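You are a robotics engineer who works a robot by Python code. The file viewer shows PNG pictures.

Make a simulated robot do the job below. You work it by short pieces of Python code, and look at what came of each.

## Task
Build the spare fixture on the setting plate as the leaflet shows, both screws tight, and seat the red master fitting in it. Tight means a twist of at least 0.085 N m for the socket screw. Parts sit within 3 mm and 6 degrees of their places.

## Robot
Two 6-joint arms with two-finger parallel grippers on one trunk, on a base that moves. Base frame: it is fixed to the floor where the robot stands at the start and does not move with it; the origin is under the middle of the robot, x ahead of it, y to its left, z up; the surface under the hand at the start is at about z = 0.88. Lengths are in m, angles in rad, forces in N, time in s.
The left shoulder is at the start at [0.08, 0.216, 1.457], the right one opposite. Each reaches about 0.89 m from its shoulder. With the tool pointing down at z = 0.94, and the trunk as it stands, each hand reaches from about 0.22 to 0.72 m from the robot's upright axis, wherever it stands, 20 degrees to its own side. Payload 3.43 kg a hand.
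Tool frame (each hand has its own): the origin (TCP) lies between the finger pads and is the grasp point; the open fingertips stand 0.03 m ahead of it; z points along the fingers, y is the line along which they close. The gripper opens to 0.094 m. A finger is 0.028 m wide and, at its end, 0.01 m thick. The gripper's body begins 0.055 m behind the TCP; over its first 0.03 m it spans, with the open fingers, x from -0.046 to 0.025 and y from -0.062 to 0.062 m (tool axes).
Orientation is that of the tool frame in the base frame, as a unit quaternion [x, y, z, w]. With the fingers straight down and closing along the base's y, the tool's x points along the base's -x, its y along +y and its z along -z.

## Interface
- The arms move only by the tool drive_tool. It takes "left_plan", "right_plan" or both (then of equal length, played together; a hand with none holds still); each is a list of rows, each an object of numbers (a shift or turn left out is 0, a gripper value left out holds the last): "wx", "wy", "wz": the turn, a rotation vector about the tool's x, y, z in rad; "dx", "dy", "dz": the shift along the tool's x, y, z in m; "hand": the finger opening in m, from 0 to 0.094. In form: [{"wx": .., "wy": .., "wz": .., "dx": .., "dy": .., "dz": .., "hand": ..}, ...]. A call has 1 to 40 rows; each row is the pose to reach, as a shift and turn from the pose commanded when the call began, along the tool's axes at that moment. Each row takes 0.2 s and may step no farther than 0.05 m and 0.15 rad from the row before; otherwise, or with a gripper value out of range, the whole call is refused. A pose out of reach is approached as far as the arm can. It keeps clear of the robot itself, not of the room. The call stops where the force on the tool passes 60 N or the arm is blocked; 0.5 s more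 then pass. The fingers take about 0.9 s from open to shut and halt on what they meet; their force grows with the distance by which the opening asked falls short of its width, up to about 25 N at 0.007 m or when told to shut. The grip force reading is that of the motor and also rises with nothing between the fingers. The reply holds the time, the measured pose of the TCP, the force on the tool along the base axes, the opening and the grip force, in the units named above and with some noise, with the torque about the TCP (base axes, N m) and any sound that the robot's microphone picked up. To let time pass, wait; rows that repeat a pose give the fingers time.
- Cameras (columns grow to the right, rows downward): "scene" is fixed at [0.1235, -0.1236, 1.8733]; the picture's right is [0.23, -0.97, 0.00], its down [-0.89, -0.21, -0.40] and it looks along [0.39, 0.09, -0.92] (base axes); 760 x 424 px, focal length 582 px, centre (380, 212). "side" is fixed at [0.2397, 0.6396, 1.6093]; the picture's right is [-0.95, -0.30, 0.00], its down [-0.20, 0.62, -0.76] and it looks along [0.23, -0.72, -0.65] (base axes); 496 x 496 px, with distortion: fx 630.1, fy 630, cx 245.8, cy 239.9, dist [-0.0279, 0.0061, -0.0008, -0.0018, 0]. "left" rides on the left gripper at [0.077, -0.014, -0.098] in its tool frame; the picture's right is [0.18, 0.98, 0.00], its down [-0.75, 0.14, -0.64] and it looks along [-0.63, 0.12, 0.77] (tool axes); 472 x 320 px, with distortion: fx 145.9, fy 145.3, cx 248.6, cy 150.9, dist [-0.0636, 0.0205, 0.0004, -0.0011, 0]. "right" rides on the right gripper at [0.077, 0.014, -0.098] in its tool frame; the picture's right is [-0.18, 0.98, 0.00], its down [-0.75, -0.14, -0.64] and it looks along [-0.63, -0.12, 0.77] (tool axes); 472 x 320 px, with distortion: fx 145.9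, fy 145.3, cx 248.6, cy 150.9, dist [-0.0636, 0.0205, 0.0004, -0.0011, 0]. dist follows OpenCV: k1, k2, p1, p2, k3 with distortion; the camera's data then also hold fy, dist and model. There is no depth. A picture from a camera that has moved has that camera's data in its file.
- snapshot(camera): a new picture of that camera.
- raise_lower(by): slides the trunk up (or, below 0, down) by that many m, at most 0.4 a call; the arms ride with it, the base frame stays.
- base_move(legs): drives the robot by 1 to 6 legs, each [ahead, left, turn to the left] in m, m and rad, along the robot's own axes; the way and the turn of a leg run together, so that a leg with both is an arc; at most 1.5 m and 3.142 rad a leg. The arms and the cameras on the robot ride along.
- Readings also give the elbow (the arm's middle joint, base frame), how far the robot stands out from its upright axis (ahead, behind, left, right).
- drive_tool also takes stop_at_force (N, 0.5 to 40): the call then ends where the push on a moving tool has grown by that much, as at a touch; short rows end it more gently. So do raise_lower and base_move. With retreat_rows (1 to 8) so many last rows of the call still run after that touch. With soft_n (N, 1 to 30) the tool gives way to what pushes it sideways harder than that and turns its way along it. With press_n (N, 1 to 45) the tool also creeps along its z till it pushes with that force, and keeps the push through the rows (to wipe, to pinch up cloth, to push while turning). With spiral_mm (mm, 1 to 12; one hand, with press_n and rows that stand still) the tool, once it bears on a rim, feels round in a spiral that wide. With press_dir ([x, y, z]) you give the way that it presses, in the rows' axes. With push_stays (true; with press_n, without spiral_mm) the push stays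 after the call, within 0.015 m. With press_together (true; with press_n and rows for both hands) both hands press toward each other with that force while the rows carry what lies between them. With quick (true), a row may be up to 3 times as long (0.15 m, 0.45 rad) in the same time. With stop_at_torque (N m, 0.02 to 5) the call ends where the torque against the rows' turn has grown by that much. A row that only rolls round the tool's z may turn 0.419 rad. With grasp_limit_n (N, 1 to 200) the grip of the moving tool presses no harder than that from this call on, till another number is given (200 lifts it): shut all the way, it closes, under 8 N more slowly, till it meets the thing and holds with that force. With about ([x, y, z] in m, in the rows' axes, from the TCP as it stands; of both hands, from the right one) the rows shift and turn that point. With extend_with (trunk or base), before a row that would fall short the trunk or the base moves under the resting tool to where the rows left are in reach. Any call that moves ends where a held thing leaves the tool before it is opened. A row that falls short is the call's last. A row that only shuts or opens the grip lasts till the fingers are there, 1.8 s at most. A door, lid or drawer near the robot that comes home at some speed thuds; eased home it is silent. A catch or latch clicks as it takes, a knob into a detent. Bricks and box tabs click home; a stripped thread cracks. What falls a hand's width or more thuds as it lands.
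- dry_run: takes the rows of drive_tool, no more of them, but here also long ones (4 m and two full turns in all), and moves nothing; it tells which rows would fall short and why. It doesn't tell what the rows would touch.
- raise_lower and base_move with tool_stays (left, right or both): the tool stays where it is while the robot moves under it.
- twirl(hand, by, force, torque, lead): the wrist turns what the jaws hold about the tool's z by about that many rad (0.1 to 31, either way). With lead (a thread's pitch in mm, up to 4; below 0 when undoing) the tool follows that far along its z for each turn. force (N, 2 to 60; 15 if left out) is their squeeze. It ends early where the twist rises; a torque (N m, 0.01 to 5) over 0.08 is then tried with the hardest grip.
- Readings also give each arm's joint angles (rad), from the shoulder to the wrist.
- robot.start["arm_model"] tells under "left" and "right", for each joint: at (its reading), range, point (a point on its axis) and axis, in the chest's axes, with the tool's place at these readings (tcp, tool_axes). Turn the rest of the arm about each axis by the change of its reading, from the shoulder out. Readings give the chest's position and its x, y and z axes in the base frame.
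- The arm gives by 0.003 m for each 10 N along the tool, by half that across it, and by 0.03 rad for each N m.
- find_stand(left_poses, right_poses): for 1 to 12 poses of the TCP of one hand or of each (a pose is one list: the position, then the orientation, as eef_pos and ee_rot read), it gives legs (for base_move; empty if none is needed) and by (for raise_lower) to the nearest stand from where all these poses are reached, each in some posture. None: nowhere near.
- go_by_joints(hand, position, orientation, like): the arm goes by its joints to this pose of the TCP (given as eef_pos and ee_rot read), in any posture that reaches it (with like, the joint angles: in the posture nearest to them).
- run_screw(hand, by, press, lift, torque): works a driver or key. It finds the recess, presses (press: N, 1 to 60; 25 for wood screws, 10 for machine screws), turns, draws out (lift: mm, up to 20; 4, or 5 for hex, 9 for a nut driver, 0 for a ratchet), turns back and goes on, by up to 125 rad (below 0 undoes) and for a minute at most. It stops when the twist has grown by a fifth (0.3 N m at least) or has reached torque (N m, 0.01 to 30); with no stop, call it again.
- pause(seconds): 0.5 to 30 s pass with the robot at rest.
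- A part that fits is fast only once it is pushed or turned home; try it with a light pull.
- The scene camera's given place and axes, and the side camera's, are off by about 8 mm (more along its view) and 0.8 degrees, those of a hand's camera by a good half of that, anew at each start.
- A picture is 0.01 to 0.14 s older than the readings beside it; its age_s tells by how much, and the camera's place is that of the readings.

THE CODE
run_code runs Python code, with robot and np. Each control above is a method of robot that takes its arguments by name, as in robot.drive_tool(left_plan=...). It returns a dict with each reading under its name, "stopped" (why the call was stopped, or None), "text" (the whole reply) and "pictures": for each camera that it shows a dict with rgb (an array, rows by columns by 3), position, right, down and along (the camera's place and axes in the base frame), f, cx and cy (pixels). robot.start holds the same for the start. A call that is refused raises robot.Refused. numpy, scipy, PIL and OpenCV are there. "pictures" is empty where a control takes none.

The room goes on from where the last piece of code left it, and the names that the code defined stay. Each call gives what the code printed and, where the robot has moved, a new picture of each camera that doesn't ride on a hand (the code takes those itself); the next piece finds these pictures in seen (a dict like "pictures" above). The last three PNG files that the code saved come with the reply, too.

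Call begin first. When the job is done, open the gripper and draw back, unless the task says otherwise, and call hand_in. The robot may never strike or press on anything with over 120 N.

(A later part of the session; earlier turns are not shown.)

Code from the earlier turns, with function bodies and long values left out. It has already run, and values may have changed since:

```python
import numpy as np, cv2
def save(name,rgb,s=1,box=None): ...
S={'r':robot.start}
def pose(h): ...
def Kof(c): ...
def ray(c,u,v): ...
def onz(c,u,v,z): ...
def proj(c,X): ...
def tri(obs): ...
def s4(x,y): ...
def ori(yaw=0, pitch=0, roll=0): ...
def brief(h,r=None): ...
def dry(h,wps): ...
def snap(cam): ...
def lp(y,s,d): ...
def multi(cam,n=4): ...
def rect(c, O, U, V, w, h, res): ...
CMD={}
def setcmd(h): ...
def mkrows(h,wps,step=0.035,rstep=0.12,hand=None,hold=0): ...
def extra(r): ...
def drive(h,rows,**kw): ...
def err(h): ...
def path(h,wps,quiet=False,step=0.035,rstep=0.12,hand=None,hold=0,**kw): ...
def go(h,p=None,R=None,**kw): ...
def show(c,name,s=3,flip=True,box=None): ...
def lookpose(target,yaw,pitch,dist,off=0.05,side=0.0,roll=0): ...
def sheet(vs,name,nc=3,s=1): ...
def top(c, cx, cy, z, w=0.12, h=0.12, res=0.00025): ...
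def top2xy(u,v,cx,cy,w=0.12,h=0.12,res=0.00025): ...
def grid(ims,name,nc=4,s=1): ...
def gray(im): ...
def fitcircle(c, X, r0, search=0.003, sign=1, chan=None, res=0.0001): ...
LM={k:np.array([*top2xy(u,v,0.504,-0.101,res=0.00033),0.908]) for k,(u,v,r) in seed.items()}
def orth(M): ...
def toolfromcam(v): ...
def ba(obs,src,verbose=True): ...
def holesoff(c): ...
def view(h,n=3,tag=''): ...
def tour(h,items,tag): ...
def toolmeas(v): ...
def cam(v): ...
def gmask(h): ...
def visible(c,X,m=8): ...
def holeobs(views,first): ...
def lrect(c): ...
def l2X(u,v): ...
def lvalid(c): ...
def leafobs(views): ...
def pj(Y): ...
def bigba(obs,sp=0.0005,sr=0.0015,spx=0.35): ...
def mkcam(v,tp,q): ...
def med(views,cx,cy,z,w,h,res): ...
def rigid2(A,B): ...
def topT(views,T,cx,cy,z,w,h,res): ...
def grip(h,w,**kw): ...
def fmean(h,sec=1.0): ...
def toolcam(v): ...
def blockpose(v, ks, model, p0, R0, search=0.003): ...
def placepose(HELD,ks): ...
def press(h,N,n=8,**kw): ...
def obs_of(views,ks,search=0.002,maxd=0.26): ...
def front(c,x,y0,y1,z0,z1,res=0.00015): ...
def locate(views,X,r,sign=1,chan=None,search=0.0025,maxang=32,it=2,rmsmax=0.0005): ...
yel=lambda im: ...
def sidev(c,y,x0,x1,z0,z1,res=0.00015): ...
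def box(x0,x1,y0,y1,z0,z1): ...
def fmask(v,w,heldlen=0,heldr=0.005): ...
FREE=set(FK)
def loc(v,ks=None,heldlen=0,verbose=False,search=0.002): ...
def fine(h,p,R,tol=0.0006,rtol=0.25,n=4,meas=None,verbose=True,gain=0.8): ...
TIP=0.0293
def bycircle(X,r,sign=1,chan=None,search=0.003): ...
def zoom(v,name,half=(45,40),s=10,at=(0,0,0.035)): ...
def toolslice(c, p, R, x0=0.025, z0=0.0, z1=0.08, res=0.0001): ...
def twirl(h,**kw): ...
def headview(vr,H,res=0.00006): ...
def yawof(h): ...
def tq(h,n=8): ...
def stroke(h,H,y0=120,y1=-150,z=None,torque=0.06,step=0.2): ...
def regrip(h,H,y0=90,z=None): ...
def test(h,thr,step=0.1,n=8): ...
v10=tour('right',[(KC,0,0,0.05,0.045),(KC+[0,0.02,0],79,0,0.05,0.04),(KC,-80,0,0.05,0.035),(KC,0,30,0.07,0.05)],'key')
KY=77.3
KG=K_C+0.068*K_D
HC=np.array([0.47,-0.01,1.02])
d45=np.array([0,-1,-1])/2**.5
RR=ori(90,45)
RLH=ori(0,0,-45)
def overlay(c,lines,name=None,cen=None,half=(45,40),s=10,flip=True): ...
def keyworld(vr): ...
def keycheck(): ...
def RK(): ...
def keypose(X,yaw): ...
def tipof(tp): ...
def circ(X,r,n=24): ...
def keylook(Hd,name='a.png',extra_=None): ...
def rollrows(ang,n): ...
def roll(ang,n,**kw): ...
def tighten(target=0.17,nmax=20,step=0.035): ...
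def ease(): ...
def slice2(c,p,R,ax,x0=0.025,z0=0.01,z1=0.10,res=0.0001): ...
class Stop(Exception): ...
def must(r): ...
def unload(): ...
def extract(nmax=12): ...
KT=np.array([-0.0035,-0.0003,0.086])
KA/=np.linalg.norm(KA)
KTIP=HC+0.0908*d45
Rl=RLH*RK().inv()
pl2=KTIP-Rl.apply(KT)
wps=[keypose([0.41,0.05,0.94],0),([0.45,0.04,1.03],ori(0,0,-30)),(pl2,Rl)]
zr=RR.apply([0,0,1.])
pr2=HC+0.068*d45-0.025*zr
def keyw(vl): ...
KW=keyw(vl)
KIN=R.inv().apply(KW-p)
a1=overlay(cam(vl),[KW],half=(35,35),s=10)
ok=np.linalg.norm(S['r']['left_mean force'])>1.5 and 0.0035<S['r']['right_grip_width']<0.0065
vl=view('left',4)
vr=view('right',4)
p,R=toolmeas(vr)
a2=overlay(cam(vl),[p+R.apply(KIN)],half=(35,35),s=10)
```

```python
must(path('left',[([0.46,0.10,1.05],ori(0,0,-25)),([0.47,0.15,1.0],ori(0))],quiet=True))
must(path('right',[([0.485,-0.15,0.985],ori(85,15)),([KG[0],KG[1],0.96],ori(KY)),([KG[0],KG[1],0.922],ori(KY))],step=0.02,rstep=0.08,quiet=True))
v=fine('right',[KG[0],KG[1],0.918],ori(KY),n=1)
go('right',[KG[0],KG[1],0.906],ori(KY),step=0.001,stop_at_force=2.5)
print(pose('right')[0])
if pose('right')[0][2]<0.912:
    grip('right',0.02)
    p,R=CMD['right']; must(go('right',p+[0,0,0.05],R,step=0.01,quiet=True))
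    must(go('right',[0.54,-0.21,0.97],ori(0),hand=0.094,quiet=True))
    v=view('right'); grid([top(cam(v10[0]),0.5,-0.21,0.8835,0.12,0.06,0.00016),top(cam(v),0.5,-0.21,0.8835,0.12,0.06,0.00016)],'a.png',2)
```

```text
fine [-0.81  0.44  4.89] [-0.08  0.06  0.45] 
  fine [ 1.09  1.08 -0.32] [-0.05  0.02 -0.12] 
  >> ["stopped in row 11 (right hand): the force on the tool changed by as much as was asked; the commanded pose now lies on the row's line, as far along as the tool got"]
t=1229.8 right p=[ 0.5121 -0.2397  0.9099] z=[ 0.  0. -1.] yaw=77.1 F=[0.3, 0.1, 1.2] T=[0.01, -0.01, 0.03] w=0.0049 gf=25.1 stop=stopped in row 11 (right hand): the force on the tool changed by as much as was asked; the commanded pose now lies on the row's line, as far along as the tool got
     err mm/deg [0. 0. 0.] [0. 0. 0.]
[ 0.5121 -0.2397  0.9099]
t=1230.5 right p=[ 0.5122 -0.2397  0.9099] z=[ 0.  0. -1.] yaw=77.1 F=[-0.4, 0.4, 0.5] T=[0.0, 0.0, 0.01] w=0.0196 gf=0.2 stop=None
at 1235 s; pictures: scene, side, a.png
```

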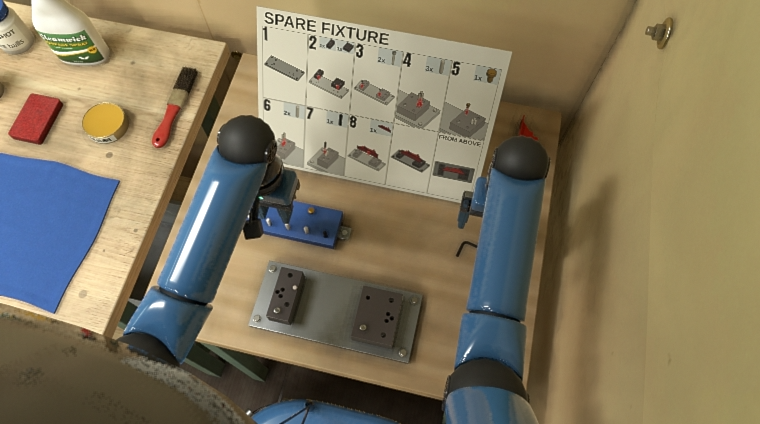

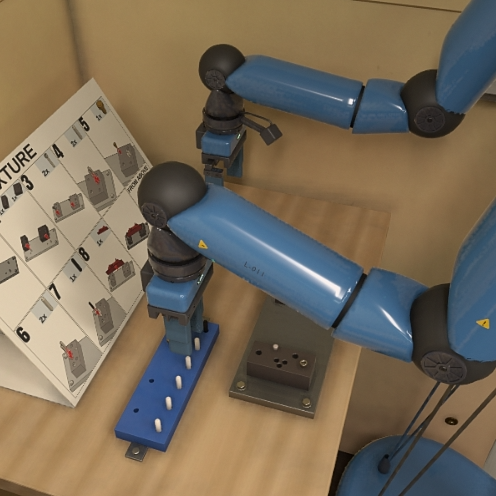

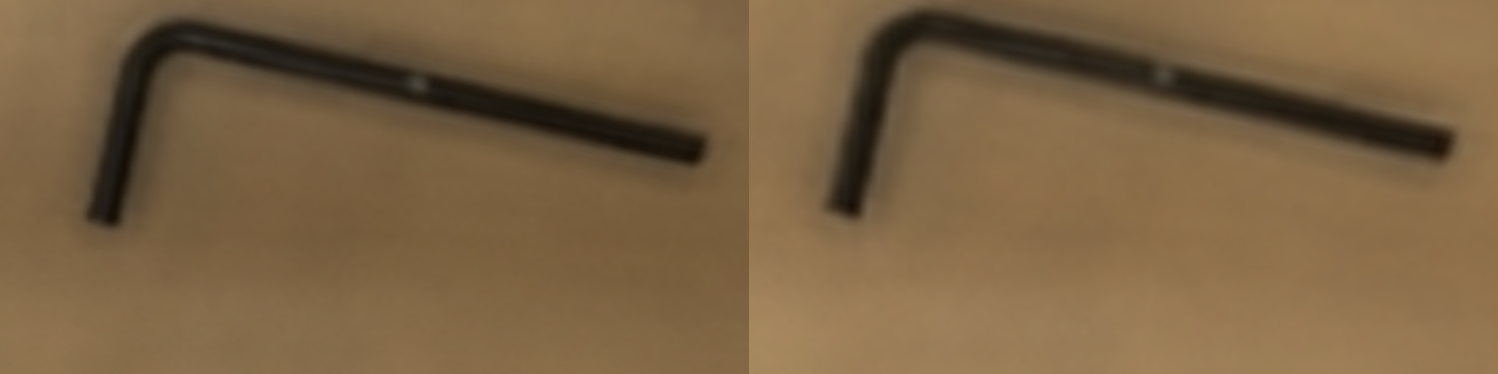

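```python
OBS_R=([0.50,-0.075,0.985],ori(90,45))
must(path('right',[([0.51,-0.16,0.99],ori(90,10)),OBS_R],quiet=True))
PINS=[np.array([0.4735,y,0.921]) for y in (0.1093,0.1443,0.1792,0.2142,0.2494,0.0742)]
def pickpin(X,depth=0.0065,open_=0.018,lift=0.03,chk=True):
    must(path('left',[([X[0],X[1],0.985],ori(0)),([X[0],X[1],X[2]+TIP+0.006],ori(0))],hand=open_,quiet=True))
    v=fine('left',[X[0],X[1],X[2]+TIP+0.003],ori(0),n=2,tol=0.0007,verbose=False)
    must(go('left',[X[0],X[1],X[2]+TIP-depth],ori(0),step=0.003,stop_at_force=3,quiet=True))
    v=fine('left',[X[0],X[1],X[2]+TIP-depth],ori(0),n=2,tol=0.0008); z1=zoom(v,None)
    grip('left',0.0); print(fmean('left')[0])
    p,R=CMD['left']; r=go('left',p+[0,0,0.016],R,step=0.002,stop_at_force=10); must(r)
    p,R=CMD['left']; must(go('left',p+[0,0,lift],R,step=0.015,quiet=True))
    v=view('left'); z2=zoom(v,None); return z1,z2
def held(z0=0.02,z1=0.07):
    must(go('left',[0.495,0.025,1.0],ori(0),quiet=True,step=0.025))
    vr=view('right',5); vl=view('left',4); p_,R_=toolmeas(vl); a=slice2(cam(vr),p_,R_,[-1,0,0],0.025,z0,z1)
    b=overlay(cam(vl),[[p_+R_.apply([0,0,0.02]),p_+R_.apply([0,0,0.055])]],None,half=(20,20),s=12.5 and 12)
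    b=cv2.resize(b,(a.shape[1],a.shape[0])); return a,b,vl,vr
z1,z2=pickpin(PINS[0]); a,b,vl,vr=held(); grid([z1,z2],'a.png',2,6); grid([a,b],'b.png',2)
```

```text
fine [0.4  0.47 0.74] [-0.19  0.16  0.13] 
t=1246.0 left p=[0.4737 0.1088 0.9444] z=[ 0.004 -0.002 -1.   ] yaw=0.1 F=[0.9, 0.0, 0.4] T=[-0.03, -0.02, 0.0] w=0.0054 gf=25.2 stop=None
[-0.6 -0.3  0.1]
t=1249.1 left p=[0.4736 0.1098 0.9606] z=[ 0.004  0.    -1.   ] yaw=0.1 F=[0.5, 0.2, -0.1] T=[0.0, 0.01, 0.01] w=0.0054 gf=24.5 stop=None
     err mm/deg [-0.3   0.03  0.06] [ 0.19 -0.39 -0.02]
at 1253 s; pictures: scene, side, a.png, b.png
```

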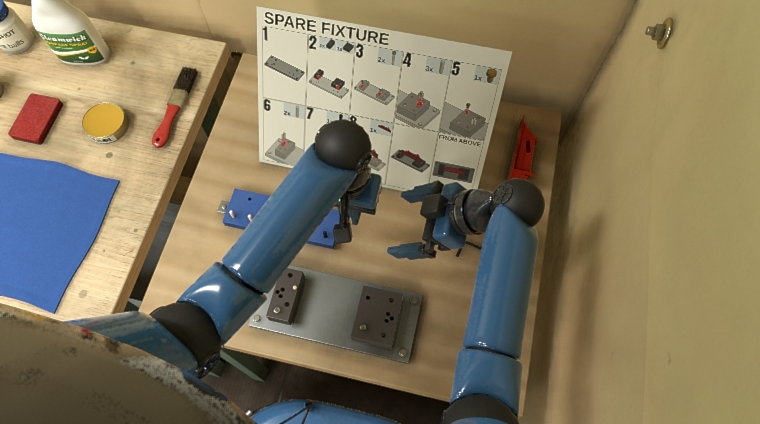

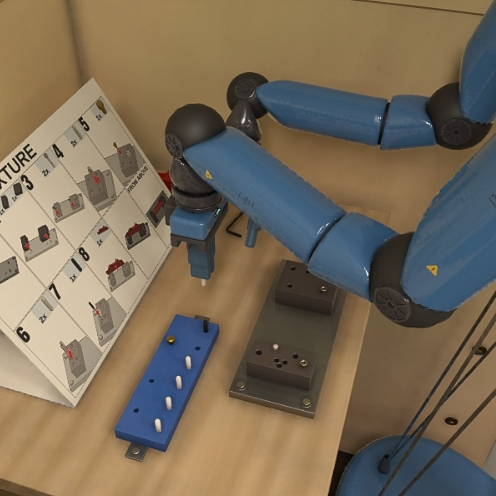

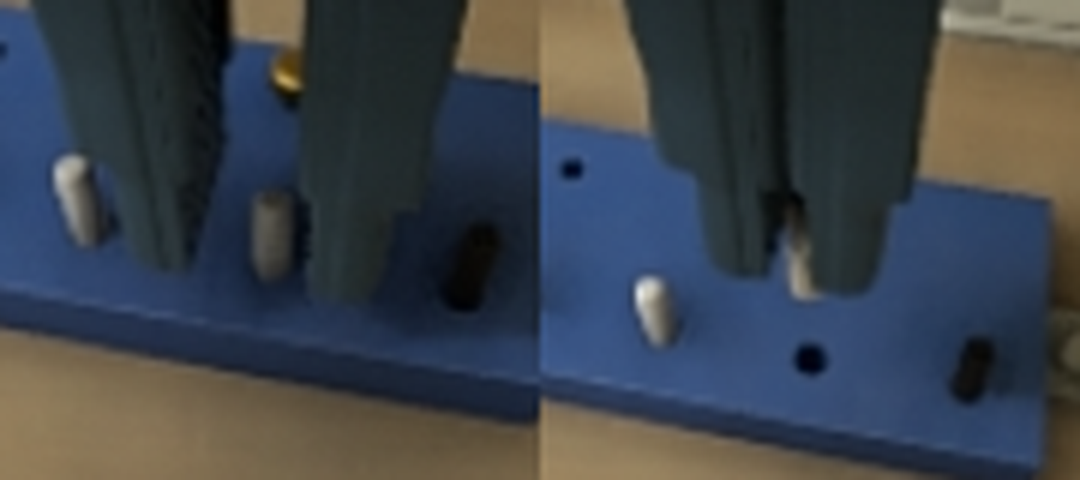

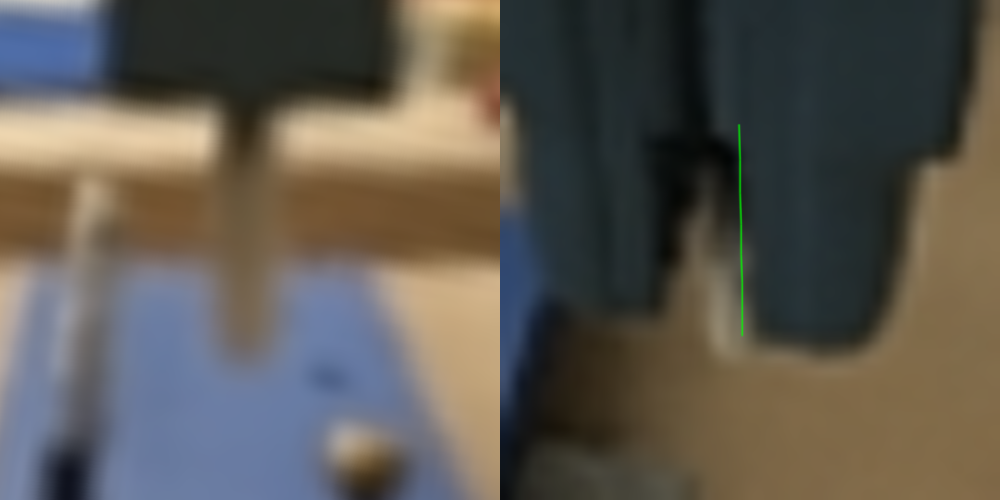

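```python
def putpin(key,tip,depth,yaw=0,hover=0.002,f=3):
    H=LM[key]; R=ori(yaw); tip=np.array(tip); FREE.discard(key)
    P_=lambda d: H+[0,0,d]-R.apply(tip)
    must(path('left',[(P_(0.03),R),(P_(0.006),R)],step=0.025,quiet=True))
    v=fine('left',P_(hover),R,tol=0.0004,meas=lambda v:loc(v,heldlen=tip[2]-0.028,))
    z1=zoom(v,None,at=(0,0,0.045))
    r=go('left',P_(-depth),R,step=0.001,stop_at_force=f,quiet=True)
    v=view('left'); tp=loc(v,heldlen=0.02); d=(tp[0]+tp[1].apply(tip)-H)*1000; print('tip-hole',np.round(d,2),fmean('left')[0]); CMD['left']=tp
    return d,z1,zoom(v,None,at=(0,0,0.045))
d,z1,z2=putpin('FwP1',[0.0006,0,0.056],0.02); grid([z1,z2],'a.png',2,7)
```

```text
fine [-1.27  1.21  1.64] [ 0.21 -0.23 -0.37] 4
  fine [-0.77  0.12  0.24] [ 0.15 -0.25  0.13] 4
  fine [-0.23 -0.03  0.23] [0.04 0.21 0.17] 5
  >> ["stopped in row 21 (left hand): the force on the tool changed by as much as was asked; the commanded pose now lies on the row's line, as far along as the tool got"]
t=1262.2 left p=[ 0.355  -0.0697  0.9677] z=[-0.004  0.002 -1.   ] yaw=0.2 F=[-0.5, 0.7, 0.7] T=[0.0, 0.05, 0.04] w=0.0054 gf=24.5 stop=stopped in row 21 (left hand): the force on the tool changed by as much as was asked; the commanded pose now lies on the row's line, as far along as the tool got
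     err mm/deg [0. 0. 0.] [0. 0. 0.]
tip-hole [  0.28  -0.12 -14.73] [-0.5 -0.3  0.2]
at 1264 s; pictures: scene, side, a.png
```

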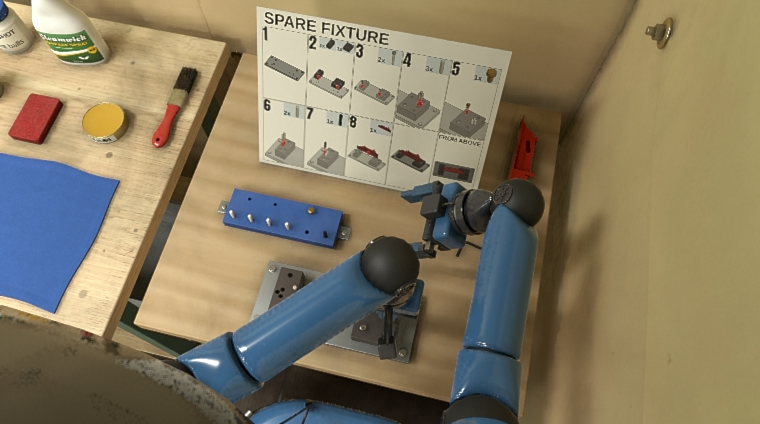

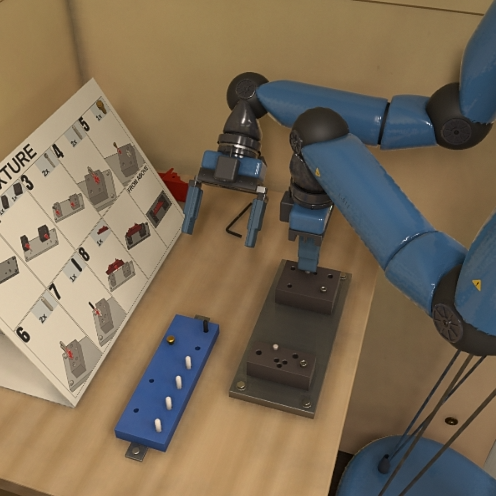

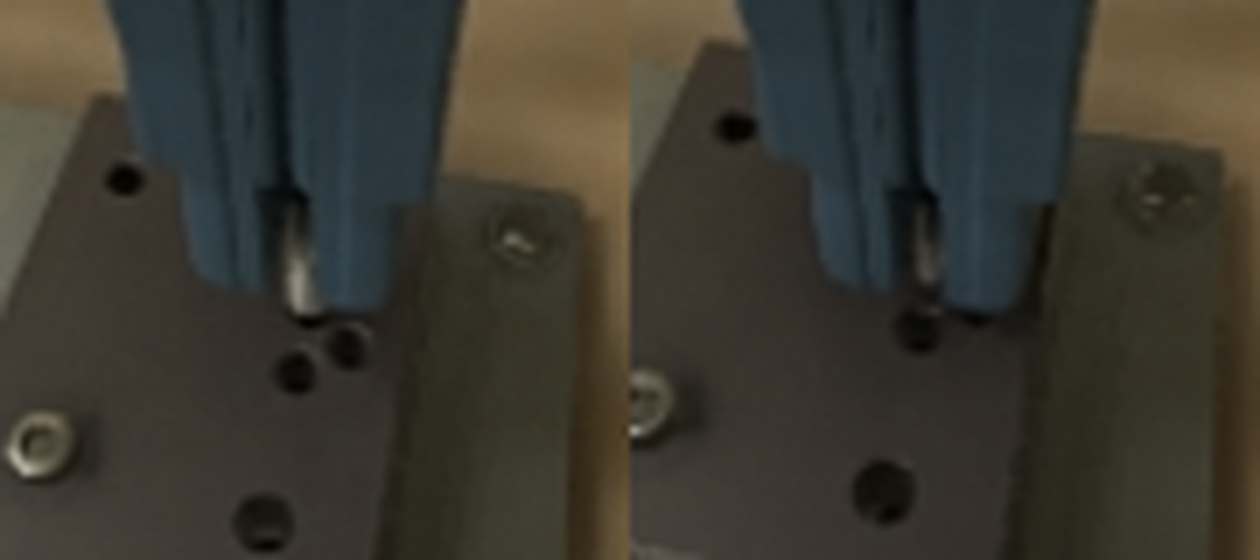

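```python
def topz(n=1):
    v=view('left'); tp=loc(v); CMD['left']=tp; return tp[0][2]-TIP-0.9252, v
def pushpin(key,ztop,N=20,off=(0,0.0045),yaw=0):
    H=LM[key]; R=ori(yaw); X=np.array([H[0]+off[0],H[1]+off[1],0.9252+ztop+TIP])
    p,_=CMD['left']
    must(go('left',[X[0],X[1],max(p[2],X[2]+0.004)],R,quiet=True,step=0.01)); grip('left',0.0)
    fine('left',X+[0,0,0.004],R,n=1,tol=0.001,meas=loc,verbose=False)
    go('left',X-[0,0,0.016],R,step=0.001,stop_at_force=3,quiet=True); press('left',3,n=3)
    h0,_=topz(); press('left',N,n=14); h1,v=topz(); print('top height at 3 N',round(h0*1000,2),' at',N,round(h1*1000,2))
    p,_=CMD['left']; must(go('left',p+[0,0,0.018],R,step=0.005,quiet=True)); setcmd('left'); return h1
def release(w=0.014,up=0.014):
    grip('left',w); p,R=CMD['left']; must(go('left',p+[0,0,up],R,step=0.003,stop_at_force=4,quiet=True))
release()
h=pushpin('FwP1',0.018)
```

```text
t=1264.4 left p=[ 0.3551 -0.0696  0.9674] z=[-0.004 -0.006 -1.   ] yaw=0.2 F=[-0.4, 0.1, 0.1] T=[-0.02, 0.04, 0.03] w=0.0143 gf=0.1 stop=None
t=1267.2 left p=[ 0.3532 -0.0657  0.9803] z=[ 0.006 -0.006 -1.   ] yaw=-0.5 F=[-0.4, -0.2, -0.5] T=[-0.01, -0.03, -0.03] w=0.0 gf=18.3 stop=None
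  >> ["stopped in row 7 (left hand): the force on the tool changed by as much as was asked; the commanded pose now lies on the row's line, as far along as the tool got"]
t=1270.7 left p=[ 0.3558 -0.0657  0.973 ] z=[-0.006 -0.    -1.   ] yaw=0.1 F=[0.6, -0.2, 1.0] T=[-0.01, -0.01, 0.03] w=0.0 gf=18.2 stop=stopped in row 7 (left hand): the force on the tool changed by as much as was asked; the commanded pose now lies on the row's line, as far along as the tool got
     err mm/deg [0. 0. 0.] [0. 0. 0.]
t=1271.5 left p=[ 0.3557 -0.0657  0.9729] z=[-0.004 -0.    -1.   ] yaw=0.1 F=[-0.9, 0.2, 3.9] T=[-0.01, -0.01, -0.02] w=0.0 gf=18.0 stop=None
t=1274.9 left p=[ 0.3568 -0.0651  0.9727] z=[ 0.    -0.002 -1.   ] yaw=0.1 F=[0.1, 4.5, 18.9] T=[0.05, 0.01, 0.02] w=0.0 gf=18.1 stop=None
top height at 3 N 18.5  at 20 17.87
at 1277 s; pictures: scene, side
```

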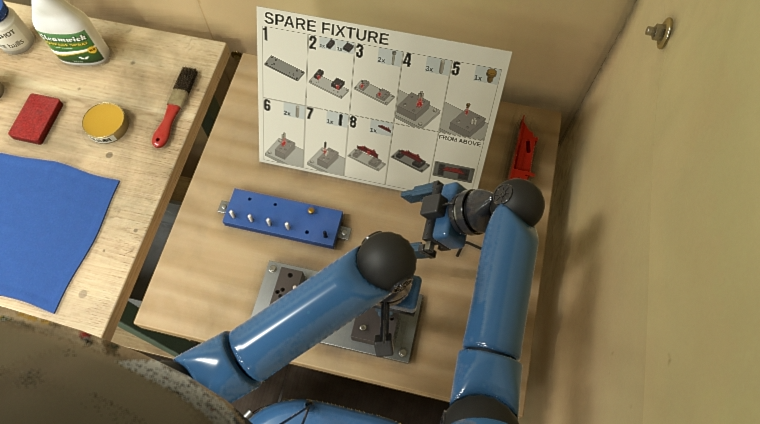

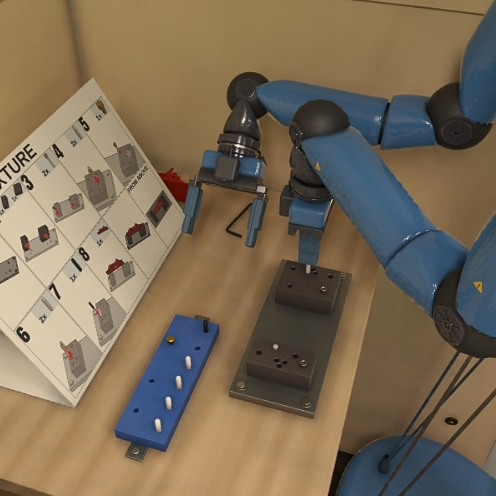

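```python
must(go('left',[0.38,-0.03,0.995],ori(0),quiet=True))
z1,z2=pickpin(PINS[1],depth=0.006); a,b,vl,vr=held(); grid([z1,z2],'a.png',2,6); grid([a,b],'b.png',2)
```

```text
fine [-0.06 -1.04 -0.82] [ 0.11 -0.11  0.08] 
  fine [-0.03  1.37 -1.29] [ 0.11 -0.13  0.09] 
  fine [ 0.38 -0.3   0.52] [ 0.13 -0.13  0.07] 
t=1286.3 left p=[0.4734 0.1433 0.9456] z=[ 0.002  0.002 -1.   ] yaw=0.1 F=[-0.1, -0.6, 0.4] T=[-0.03, -0.03, 0.02] w=0.0053 gf=24.4 stop=None
[-0.4 -0.1  0.2]
t=1289.5 left p=[0.4752 0.1429 0.9612] z=[ 0.004  0.002 -1.   ] yaw=0.1 F=[-0.1, 0.8, -0.2] T=[0.02, -0.02, 0.02] w=0.0052 gf=24.2 stop=None
     err mm/deg [ 1.32 -1.1   0.38] [-0.02 -0.1   0.04]
at 1293 s; pictures: scene, side, a.png, b.png
```

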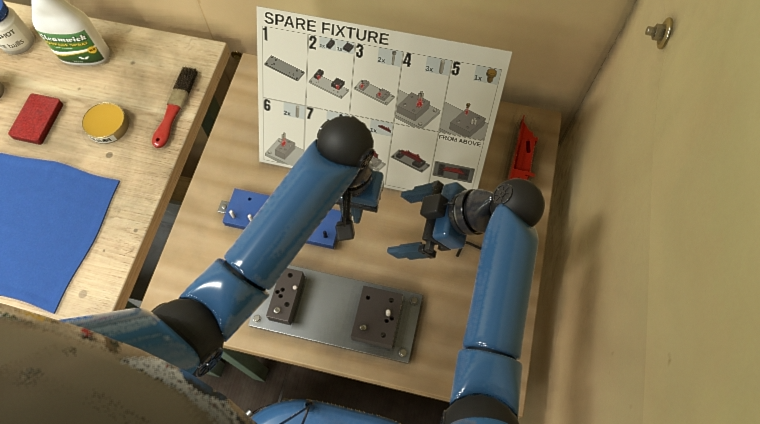

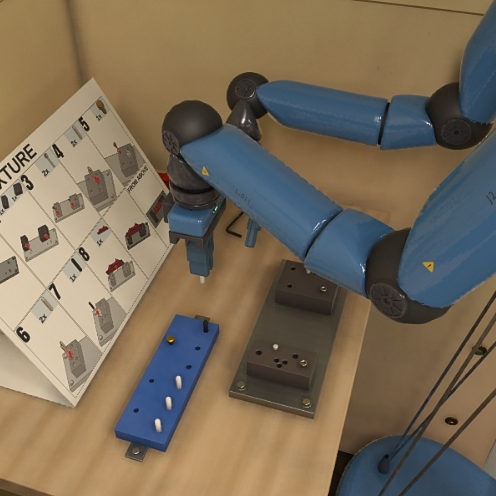

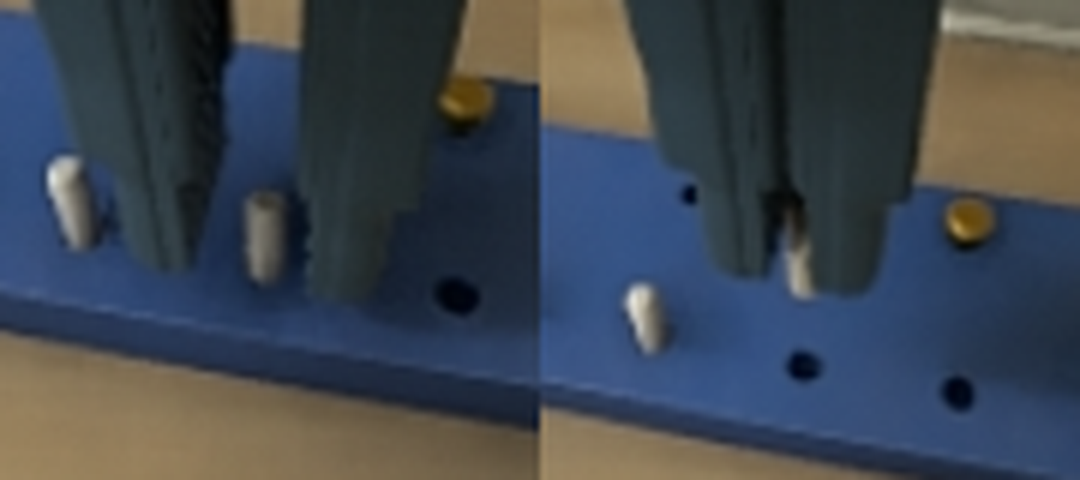

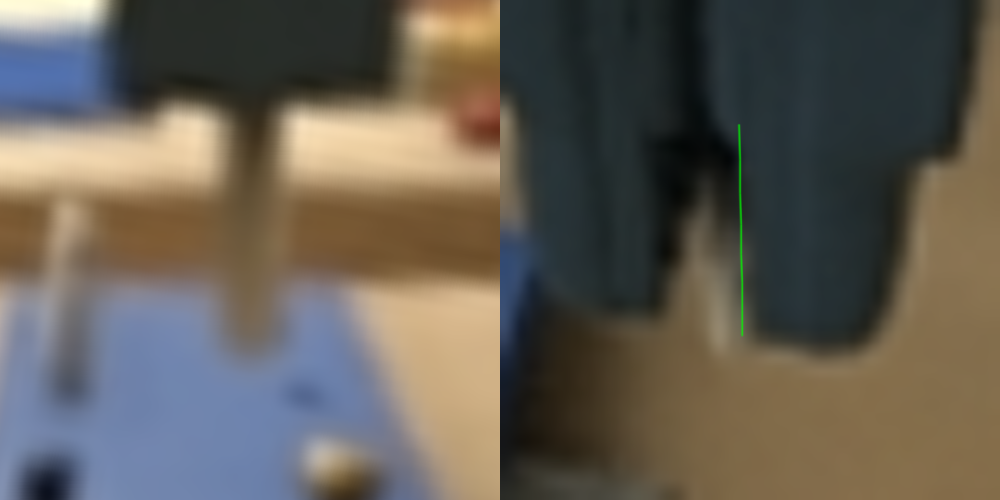

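```python
d,z1,z2=putpin('FwP2',[0.0003,0,0.0555],0.0067); grid([z1,z2],'a.png',2,7)
if d[2]<-4.5:
    release(); v=view('left'); zoom(v,'b.png',at=(0,0,0.05),s=8)
```

```text
fine [ 0.65 -1.32  5.69] [-0.01  0.2   0.17] 1
  fine [ 0.92  1.07 -1.01] [0.02 0.26 0.13] 4
  fine [-0.11  0.75  0.22] [ 0.05 -0.15 -0.41] 3
  fine [ 0.17 -0.33 -0.12] [ 0.09 -0.2   0.1 ] 3
tip-hole [-0.68 -0.69 -7.2 ] [ 0.4 -0.2 -1. ]
t=1303.5 left p=[ 0.3406 -0.0693  0.9738] z=[-0.002 -0.002 -1.   ] yaw=-0.0 F=[-0.6, -0.7, 0.6] T=[0.0, -0.02, 0.02] w=0.0141 gf=0.0 stop=None
at 1306 s; pictures: scene, side, a.png, b.png
```

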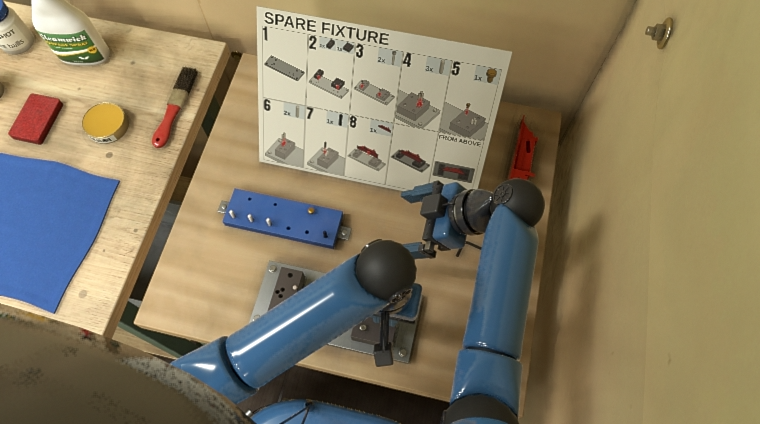

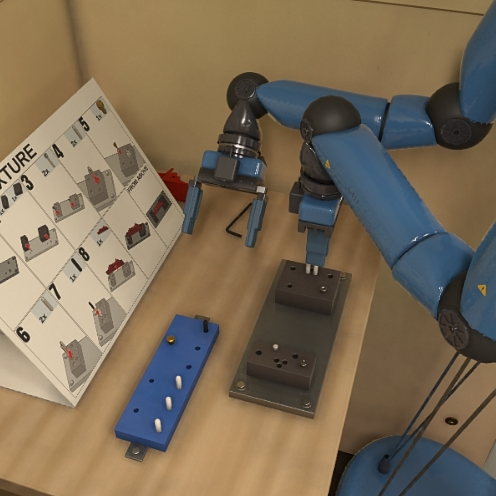

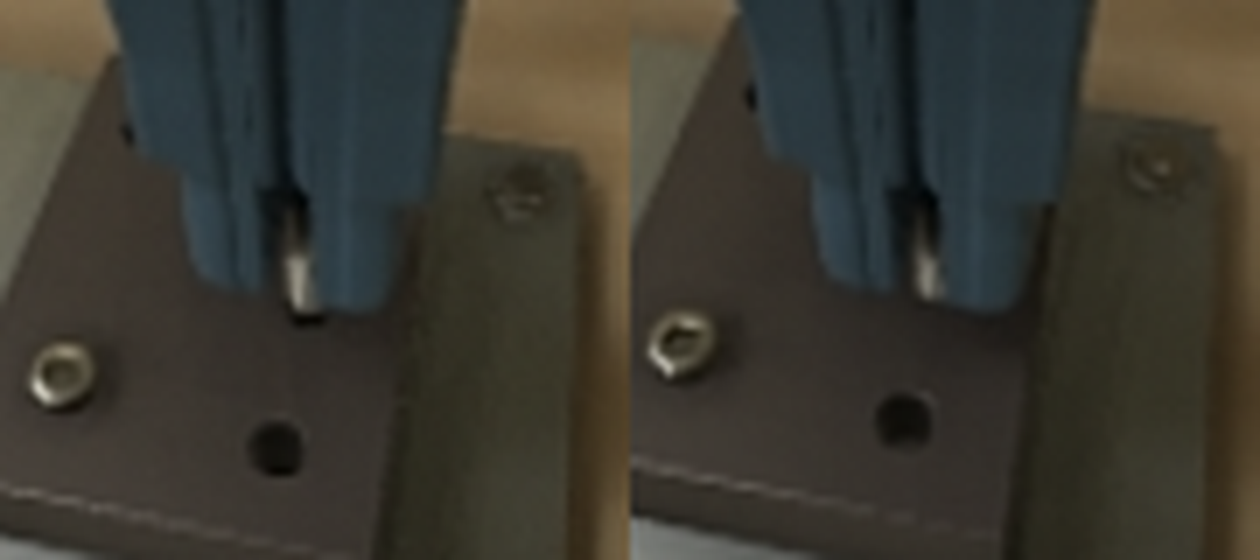

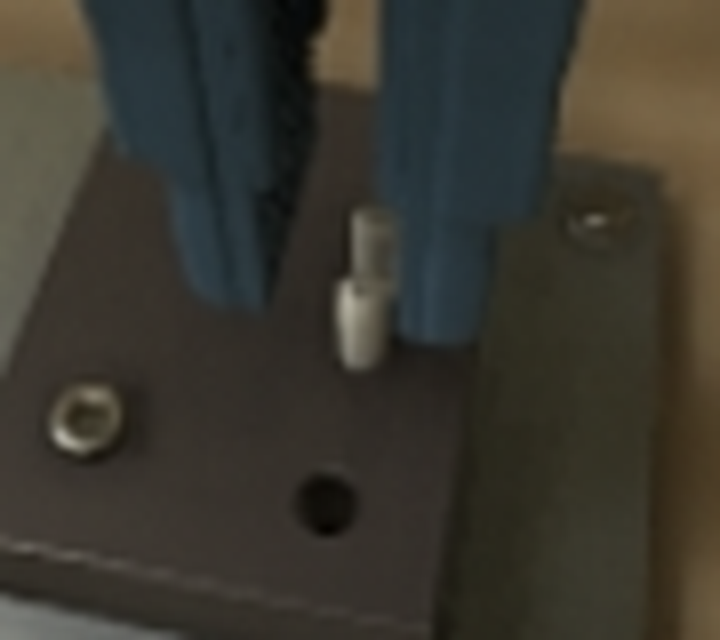

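```python
h=pushpin('FwP2',0.022,N=12,off=(-0.006,0.0045))
must(go('left',[0.38,-0.03,0.995],ori(0),quiet=True))
z1,z2=pickpin(PINS[2],depth=0.006); a,b,vl,vr=held(); grid([z1,z2],'a.png',2,6); grid([a,b],'b.png',2)
```

```text
t=1306.9 left p=[ 0.3371 -0.0635  0.9881] z=[ 0.    -0.002 -1.   ] yaw=0.0 F=[0.3, -0.2, 0.2] T=[-0.02, 0.01, 0.01] w=0.0 gf=18.9 stop=None
  >> ["stopped in row 11 (left hand): the force on the tool changed by as much as was asked; the commanded pose now lies on the row's line, as far along as the tool got"]
t=1311.1 left p=[ 0.336  -0.0646  0.9743] z=[ 0.    -0.002 -1.   ] yaw=0.0 F=[-0.2, 0.2, -0.1] T=[-0.02, 0.05, 0.02] w=0.0 gf=18.2 stop=stopped in row 11 (left hand): the force on the tool changed by as much as was asked; the commanded pose now lies on the row's line, as far along as the tool got
     err mm/deg [0. 0. 0.] [0. 0. 0.]
t=1312.0 left p=[ 0.3361 -0.0649  0.9742] z=[-0.002  0.002 -1.   ] yaw=0.0 F=[-0.6, 1.5, 3.3] T=[0.02, -0.02, 0.01] w=0.0 gf=18.2 stop=None
t=1315.5 left p=[ 0.3359 -0.0649  0.9738] z=[ 0.002  0.    -1.   ] yaw=0.1 F=[-0.1, 0.4, 11.6] T=[-0.04, -0.03, 0.0] w=0.0 gf=18.2 stop=None
top height at 3 N 18.63  at 12 17.87
  fine [-0.37 -0.53  0.14] [ 0.17  0.24 -0.03] 
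t=1325.4 left p=[0.4731 0.178  0.9452] z=[-0.002  0.004 -1.   ] yaw=-0.1 F=[1.0, -0.3, 0.0] T=[0.03, 0.0, -0.01] w=0.0054 gf=24.6 stop=None
[1.1 0.2 0.6]
t=1328.8 left p=[0.4738 0.1789 0.9606] z=[-0.004  0.004 -1.   ] yaw=-0.1 F=[-0.1, 0.1, 0.2] T=[0.01, 0.0, 0.0] w=0.0053 gf=24.8 stop=None
     err mm/deg [0.67 0.23 0.16] [ 0.06 -0.01 -0.08]
at 1333 s; pictures: scene, side, a.png, b.png
```

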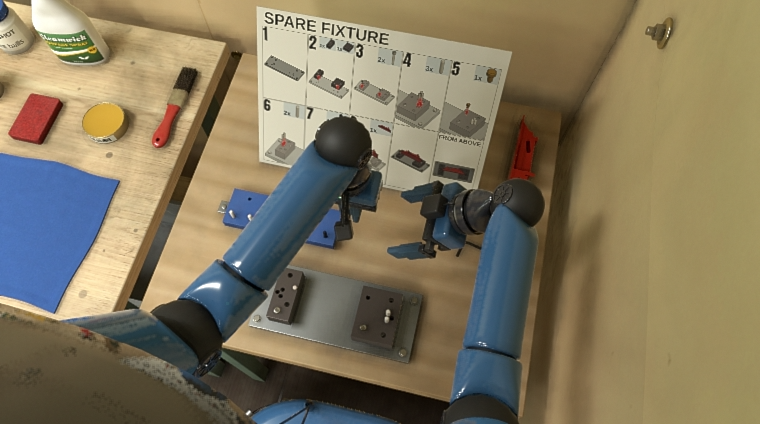

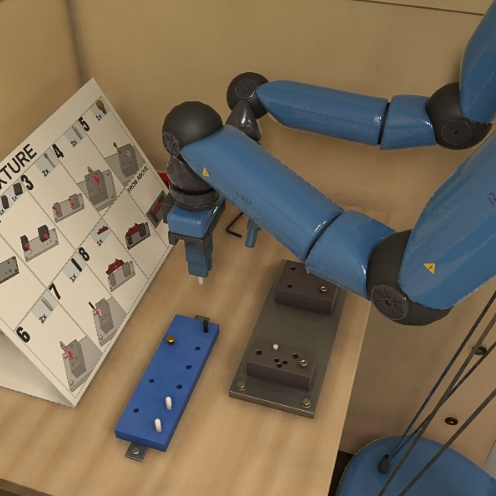

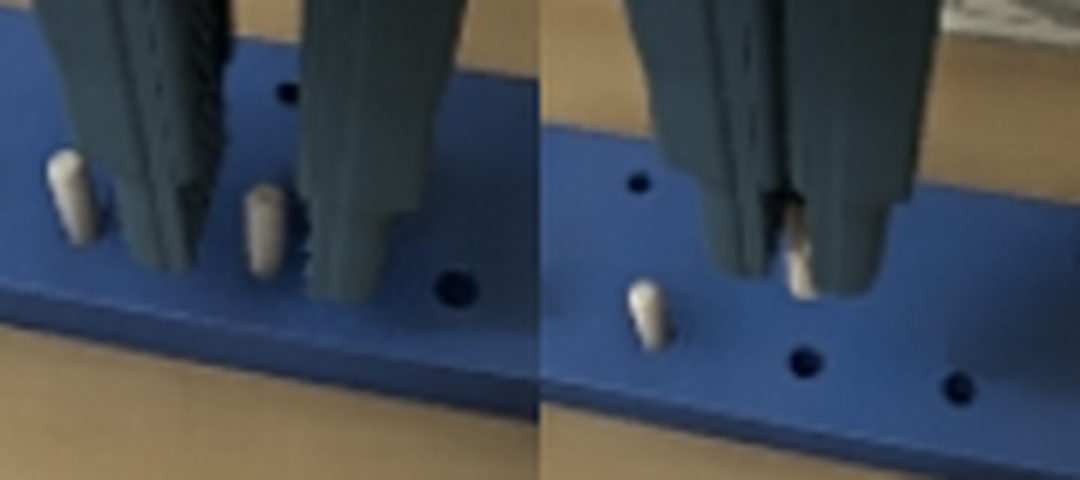

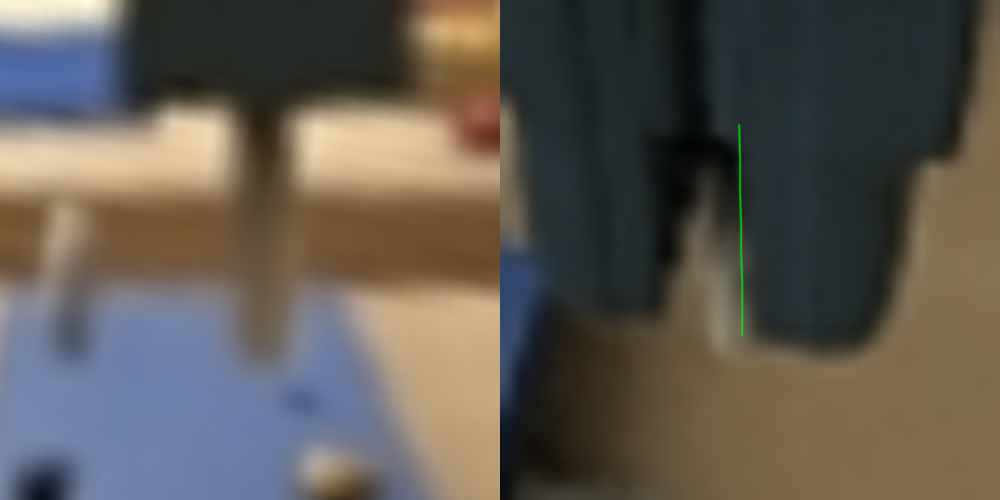

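```python
d,z1,z2=putpin('FwP3',[0.0003,0,0.0565],0.0073); grid([z1,z2],'a.png',2,7)
if d[2]<-4.5:
    release(); v=view('left'); zoom(v,'b.png',at=(0,0,0.05),s=8)
    h=pushpin('FwP3',0.024,N=12,off=(0,-0.007))
```

```text
fine [0.85 0.94 4.49] [-0.   -0.27  0.08] 2
  fine [-0.12 -0.62 -0.08] [-0.12  0.2   0.08] 2
  fine [-0.34  0.29 -0.18] [-0.02 -0.28  0.12] 2
  fine [0.3  0.28 0.22] [ 0.41  0.36 -0.04] 2
  fine [ 0.26 -1.01 -0.78] [-0.08 -0.27  0.01] 1
  >> ["stopped in row 8 (left hand): the force on the tool changed by as much as was asked; the commanded pose now lies on the row's line, as far along as the tool got"]
t=1341.9 left p=[ 0.3487 -0.0766  0.9788] z=[ 0.004 -0.002 -1.   ] yaw=0.0 F=[0.5, -0.4, 1.4] T=[-0.04, -0.02, -0.02] w=0.0054 gf=24.6 stop=stopped in row 8 (left hand): the force on the tool changed by as much as was asked; the commanded pose now lies on the row's line, as far along as the tool got
     err mm/deg [0. 0. 0.] [0. 0. 0.]
tip-hole [-0.12  0.52 -2.06] [ 0.7 -1.3  1.6]
at 1343 s; pictures: scene, side, a.png
```

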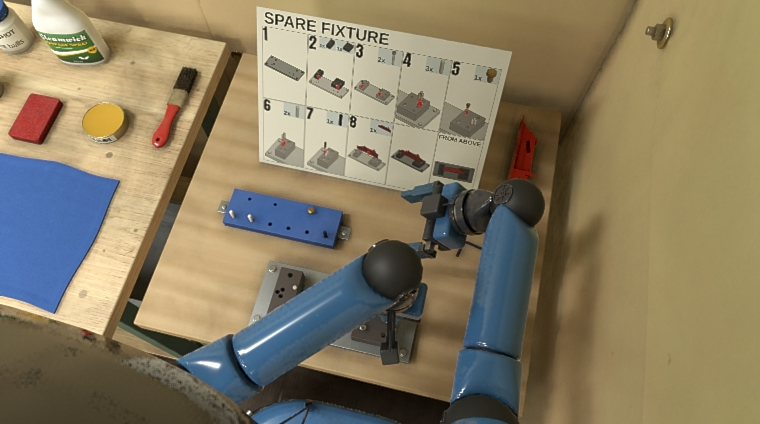

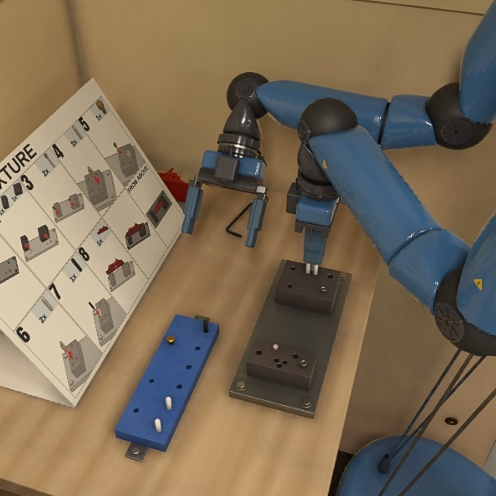

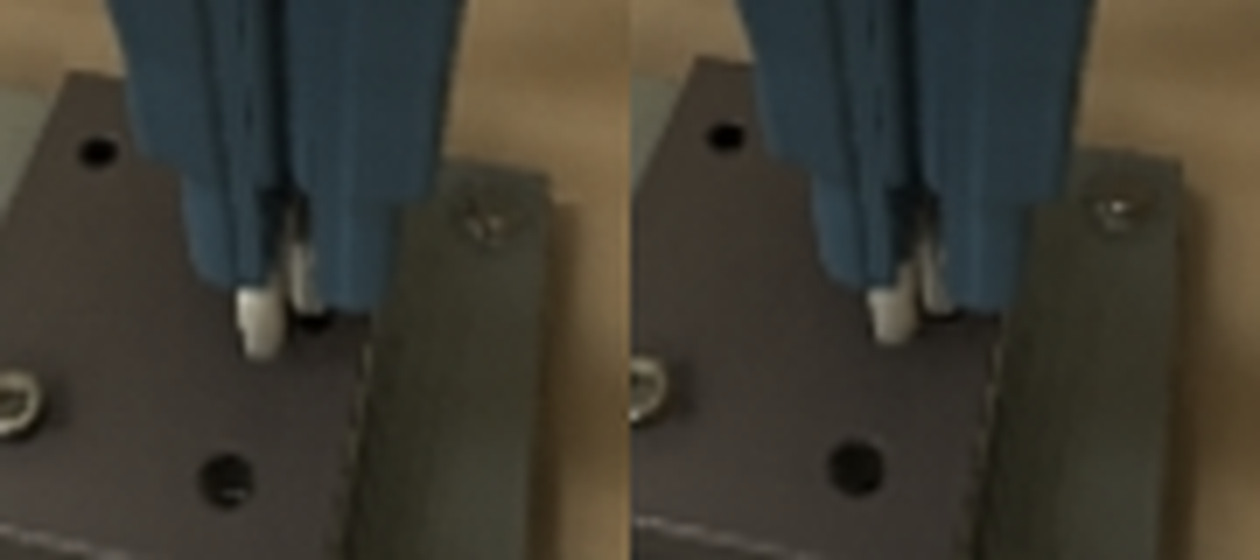

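```python
def onward(key,tip,depth,shift,f=4,yaw=0):
    H=LM[key]; p,R=CMD['left']; tip=np.array(tip)
    go('left',p+[shift[0],shift[1],0],R,quiet=True); p,R=CMD['left']
    zt=H[2]-depth+tip[2]
    go('left',[p[0],p[1],zt],R,step=0.001,stop_at_force=f,quiet=True)
    v=view('left'); tp=loc(v,heldlen=0.02); d=(tp[0]+tp[1].apply(tip)-H)*1000; print('tip-hole',np.round(d,2),fmean('left')[0]); CMD['left']=tp
    return d,zoom(v,None,at=(0,0,0.045))
d,z=onward('FwP3',[0.0003,0,0.0565],0.0073,(0.0003,-0.0007)); save('a.png',np.ascontiguousarray(z),7)
if d[2]<-4.5:
    release(); v=view('left'); zoom(v,'b.png',at=(0,0,0.05),s=8)
    h=pushpin('FwP3',0.024,N=12,off=(0,-0.007))
```

```text
tip-hole [ 0.27 -0.02 -7.96] [ 0.  -0.1 -0.2]
t=1347.4 left p=[ 0.3498 -0.0786  0.9743] z=[ 0.002 -0.002 -1.   ] yaw=0.1 F=[-0.5, 0.0, 0.5] T=[-0.04, 0.01, -0.01] w=0.0144 gf=0.1 stop=None
t=1351.0 left p=[ 0.347  -0.0852  0.9882] z=[ 0.002  0.    -1.   ] yaw=0.1 F=[0.3, 0.0, 0.3] T=[0.0, 0.0, 0.02] w=0.0001 gf=18.1 stop=None
  >> ["stopped in row 13 (left hand): the force on the tool changed by as much as was asked; the commanded pose now lies on the row's line, as far along as the tool got"]
t=1355.6 left p=[ 0.3489 -0.0835  0.9729] z=[ 0.002  0.    -1.   ] yaw=0.1 F=[0.4, 0.7, 0.4] T=[0.02, -0.01, 0.01] w=0.0001 gf=18.9 stop=stopped in row 13 (left hand): the force on the tool changed by as much as was asked; the commanded pose now lies on the row's line, as far along as the tool got
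     err mm/deg [0. 0. 0.] [0. 0. 0.]
t=1356.3 left p=[ 0.3489 -0.0835  0.9728] z=[ 0.002  0.    -1.   ] yaw=0.1 F=[-0.2, 0.6, 3.5] T=[0.02, 0.03, -0.02] w=0.0001 gf=18.8 stop=None
t=1359.8 left p=[ 0.3489 -0.0836  0.9724] z=[ 0.006 -0.    -1.   ] yaw=-0.1 F=[0.2, 0.7, 11.9] T=[0.1, 0.0, 0.01] w=0.0001 gf=18.4 stop=None
top height at 3 N 18.59  at 12 18.12
at 1361 s; pictures: scene, side, a.png, b.png
```

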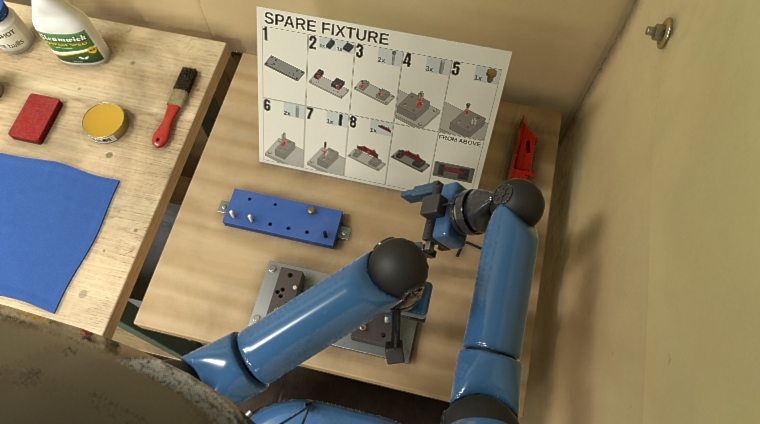

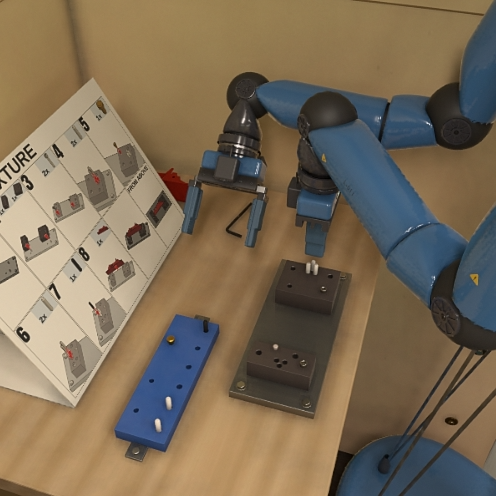

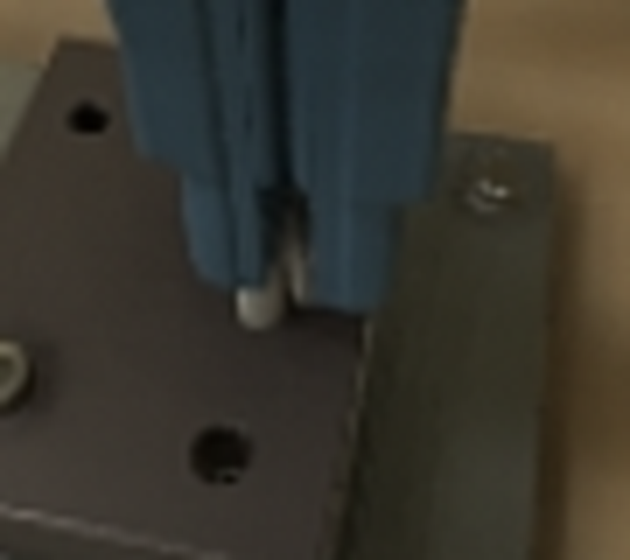

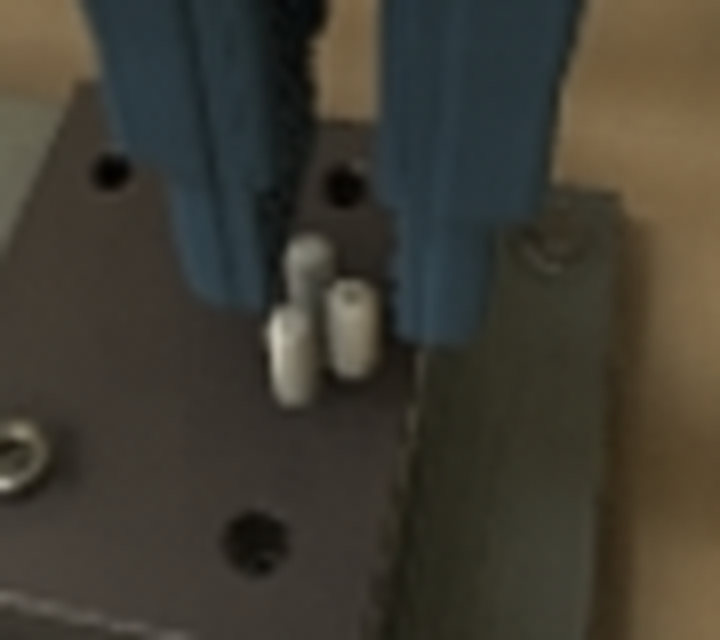

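```python
must(go('left',[0.38,-0.03,0.995],ori(0),quiet=True))
z1,z2=pickpin(np.array([0.5134,0.1113,0.9095]),depth=0.0045,open_=0.024,lift=0.045); a,b,vl,vr=held(z0=0.015,z1=0.065); grid([z1,z2],'a.png',2,6); grid([a,b],'b.png',2)
```

```text
fine [ 0.08 -1.03 -1.6 ] [-0.12 -0.17  0.02] 
  fine [-0.83 -0.04  0.39] [-0.16 -0.13  0.02] 
  fine [-0.82 -0.05  0.39] [-0.16 -0.13  0.02] 
t=1371.5 left p=[0.5129 0.1107 0.9357] z=[ 0.002 -0.004 -1.   ] yaw=0.0 F=[0.3, 0.1, -0.5] T=[0.0, -0.02, 0.02] w=0.0099 gf=25.1 stop=None
[ 0.2 -0.4  0.1]
t=1374.7 left p=[0.5126 0.1122 0.9504] z=[ 0.002 -0.004 -1.   ] yaw=0.0 F=[0.5, -0.5, -0.5] T=[-0.01, 0.0, -0.02] w=0.0099 gf=24.4 stop=None
     err mm/deg [ 0.02  0.95 -0.29] [-0.07  0.02 -0.02]
at 1379 s; pictures: scene, side, a.png, b.png
```

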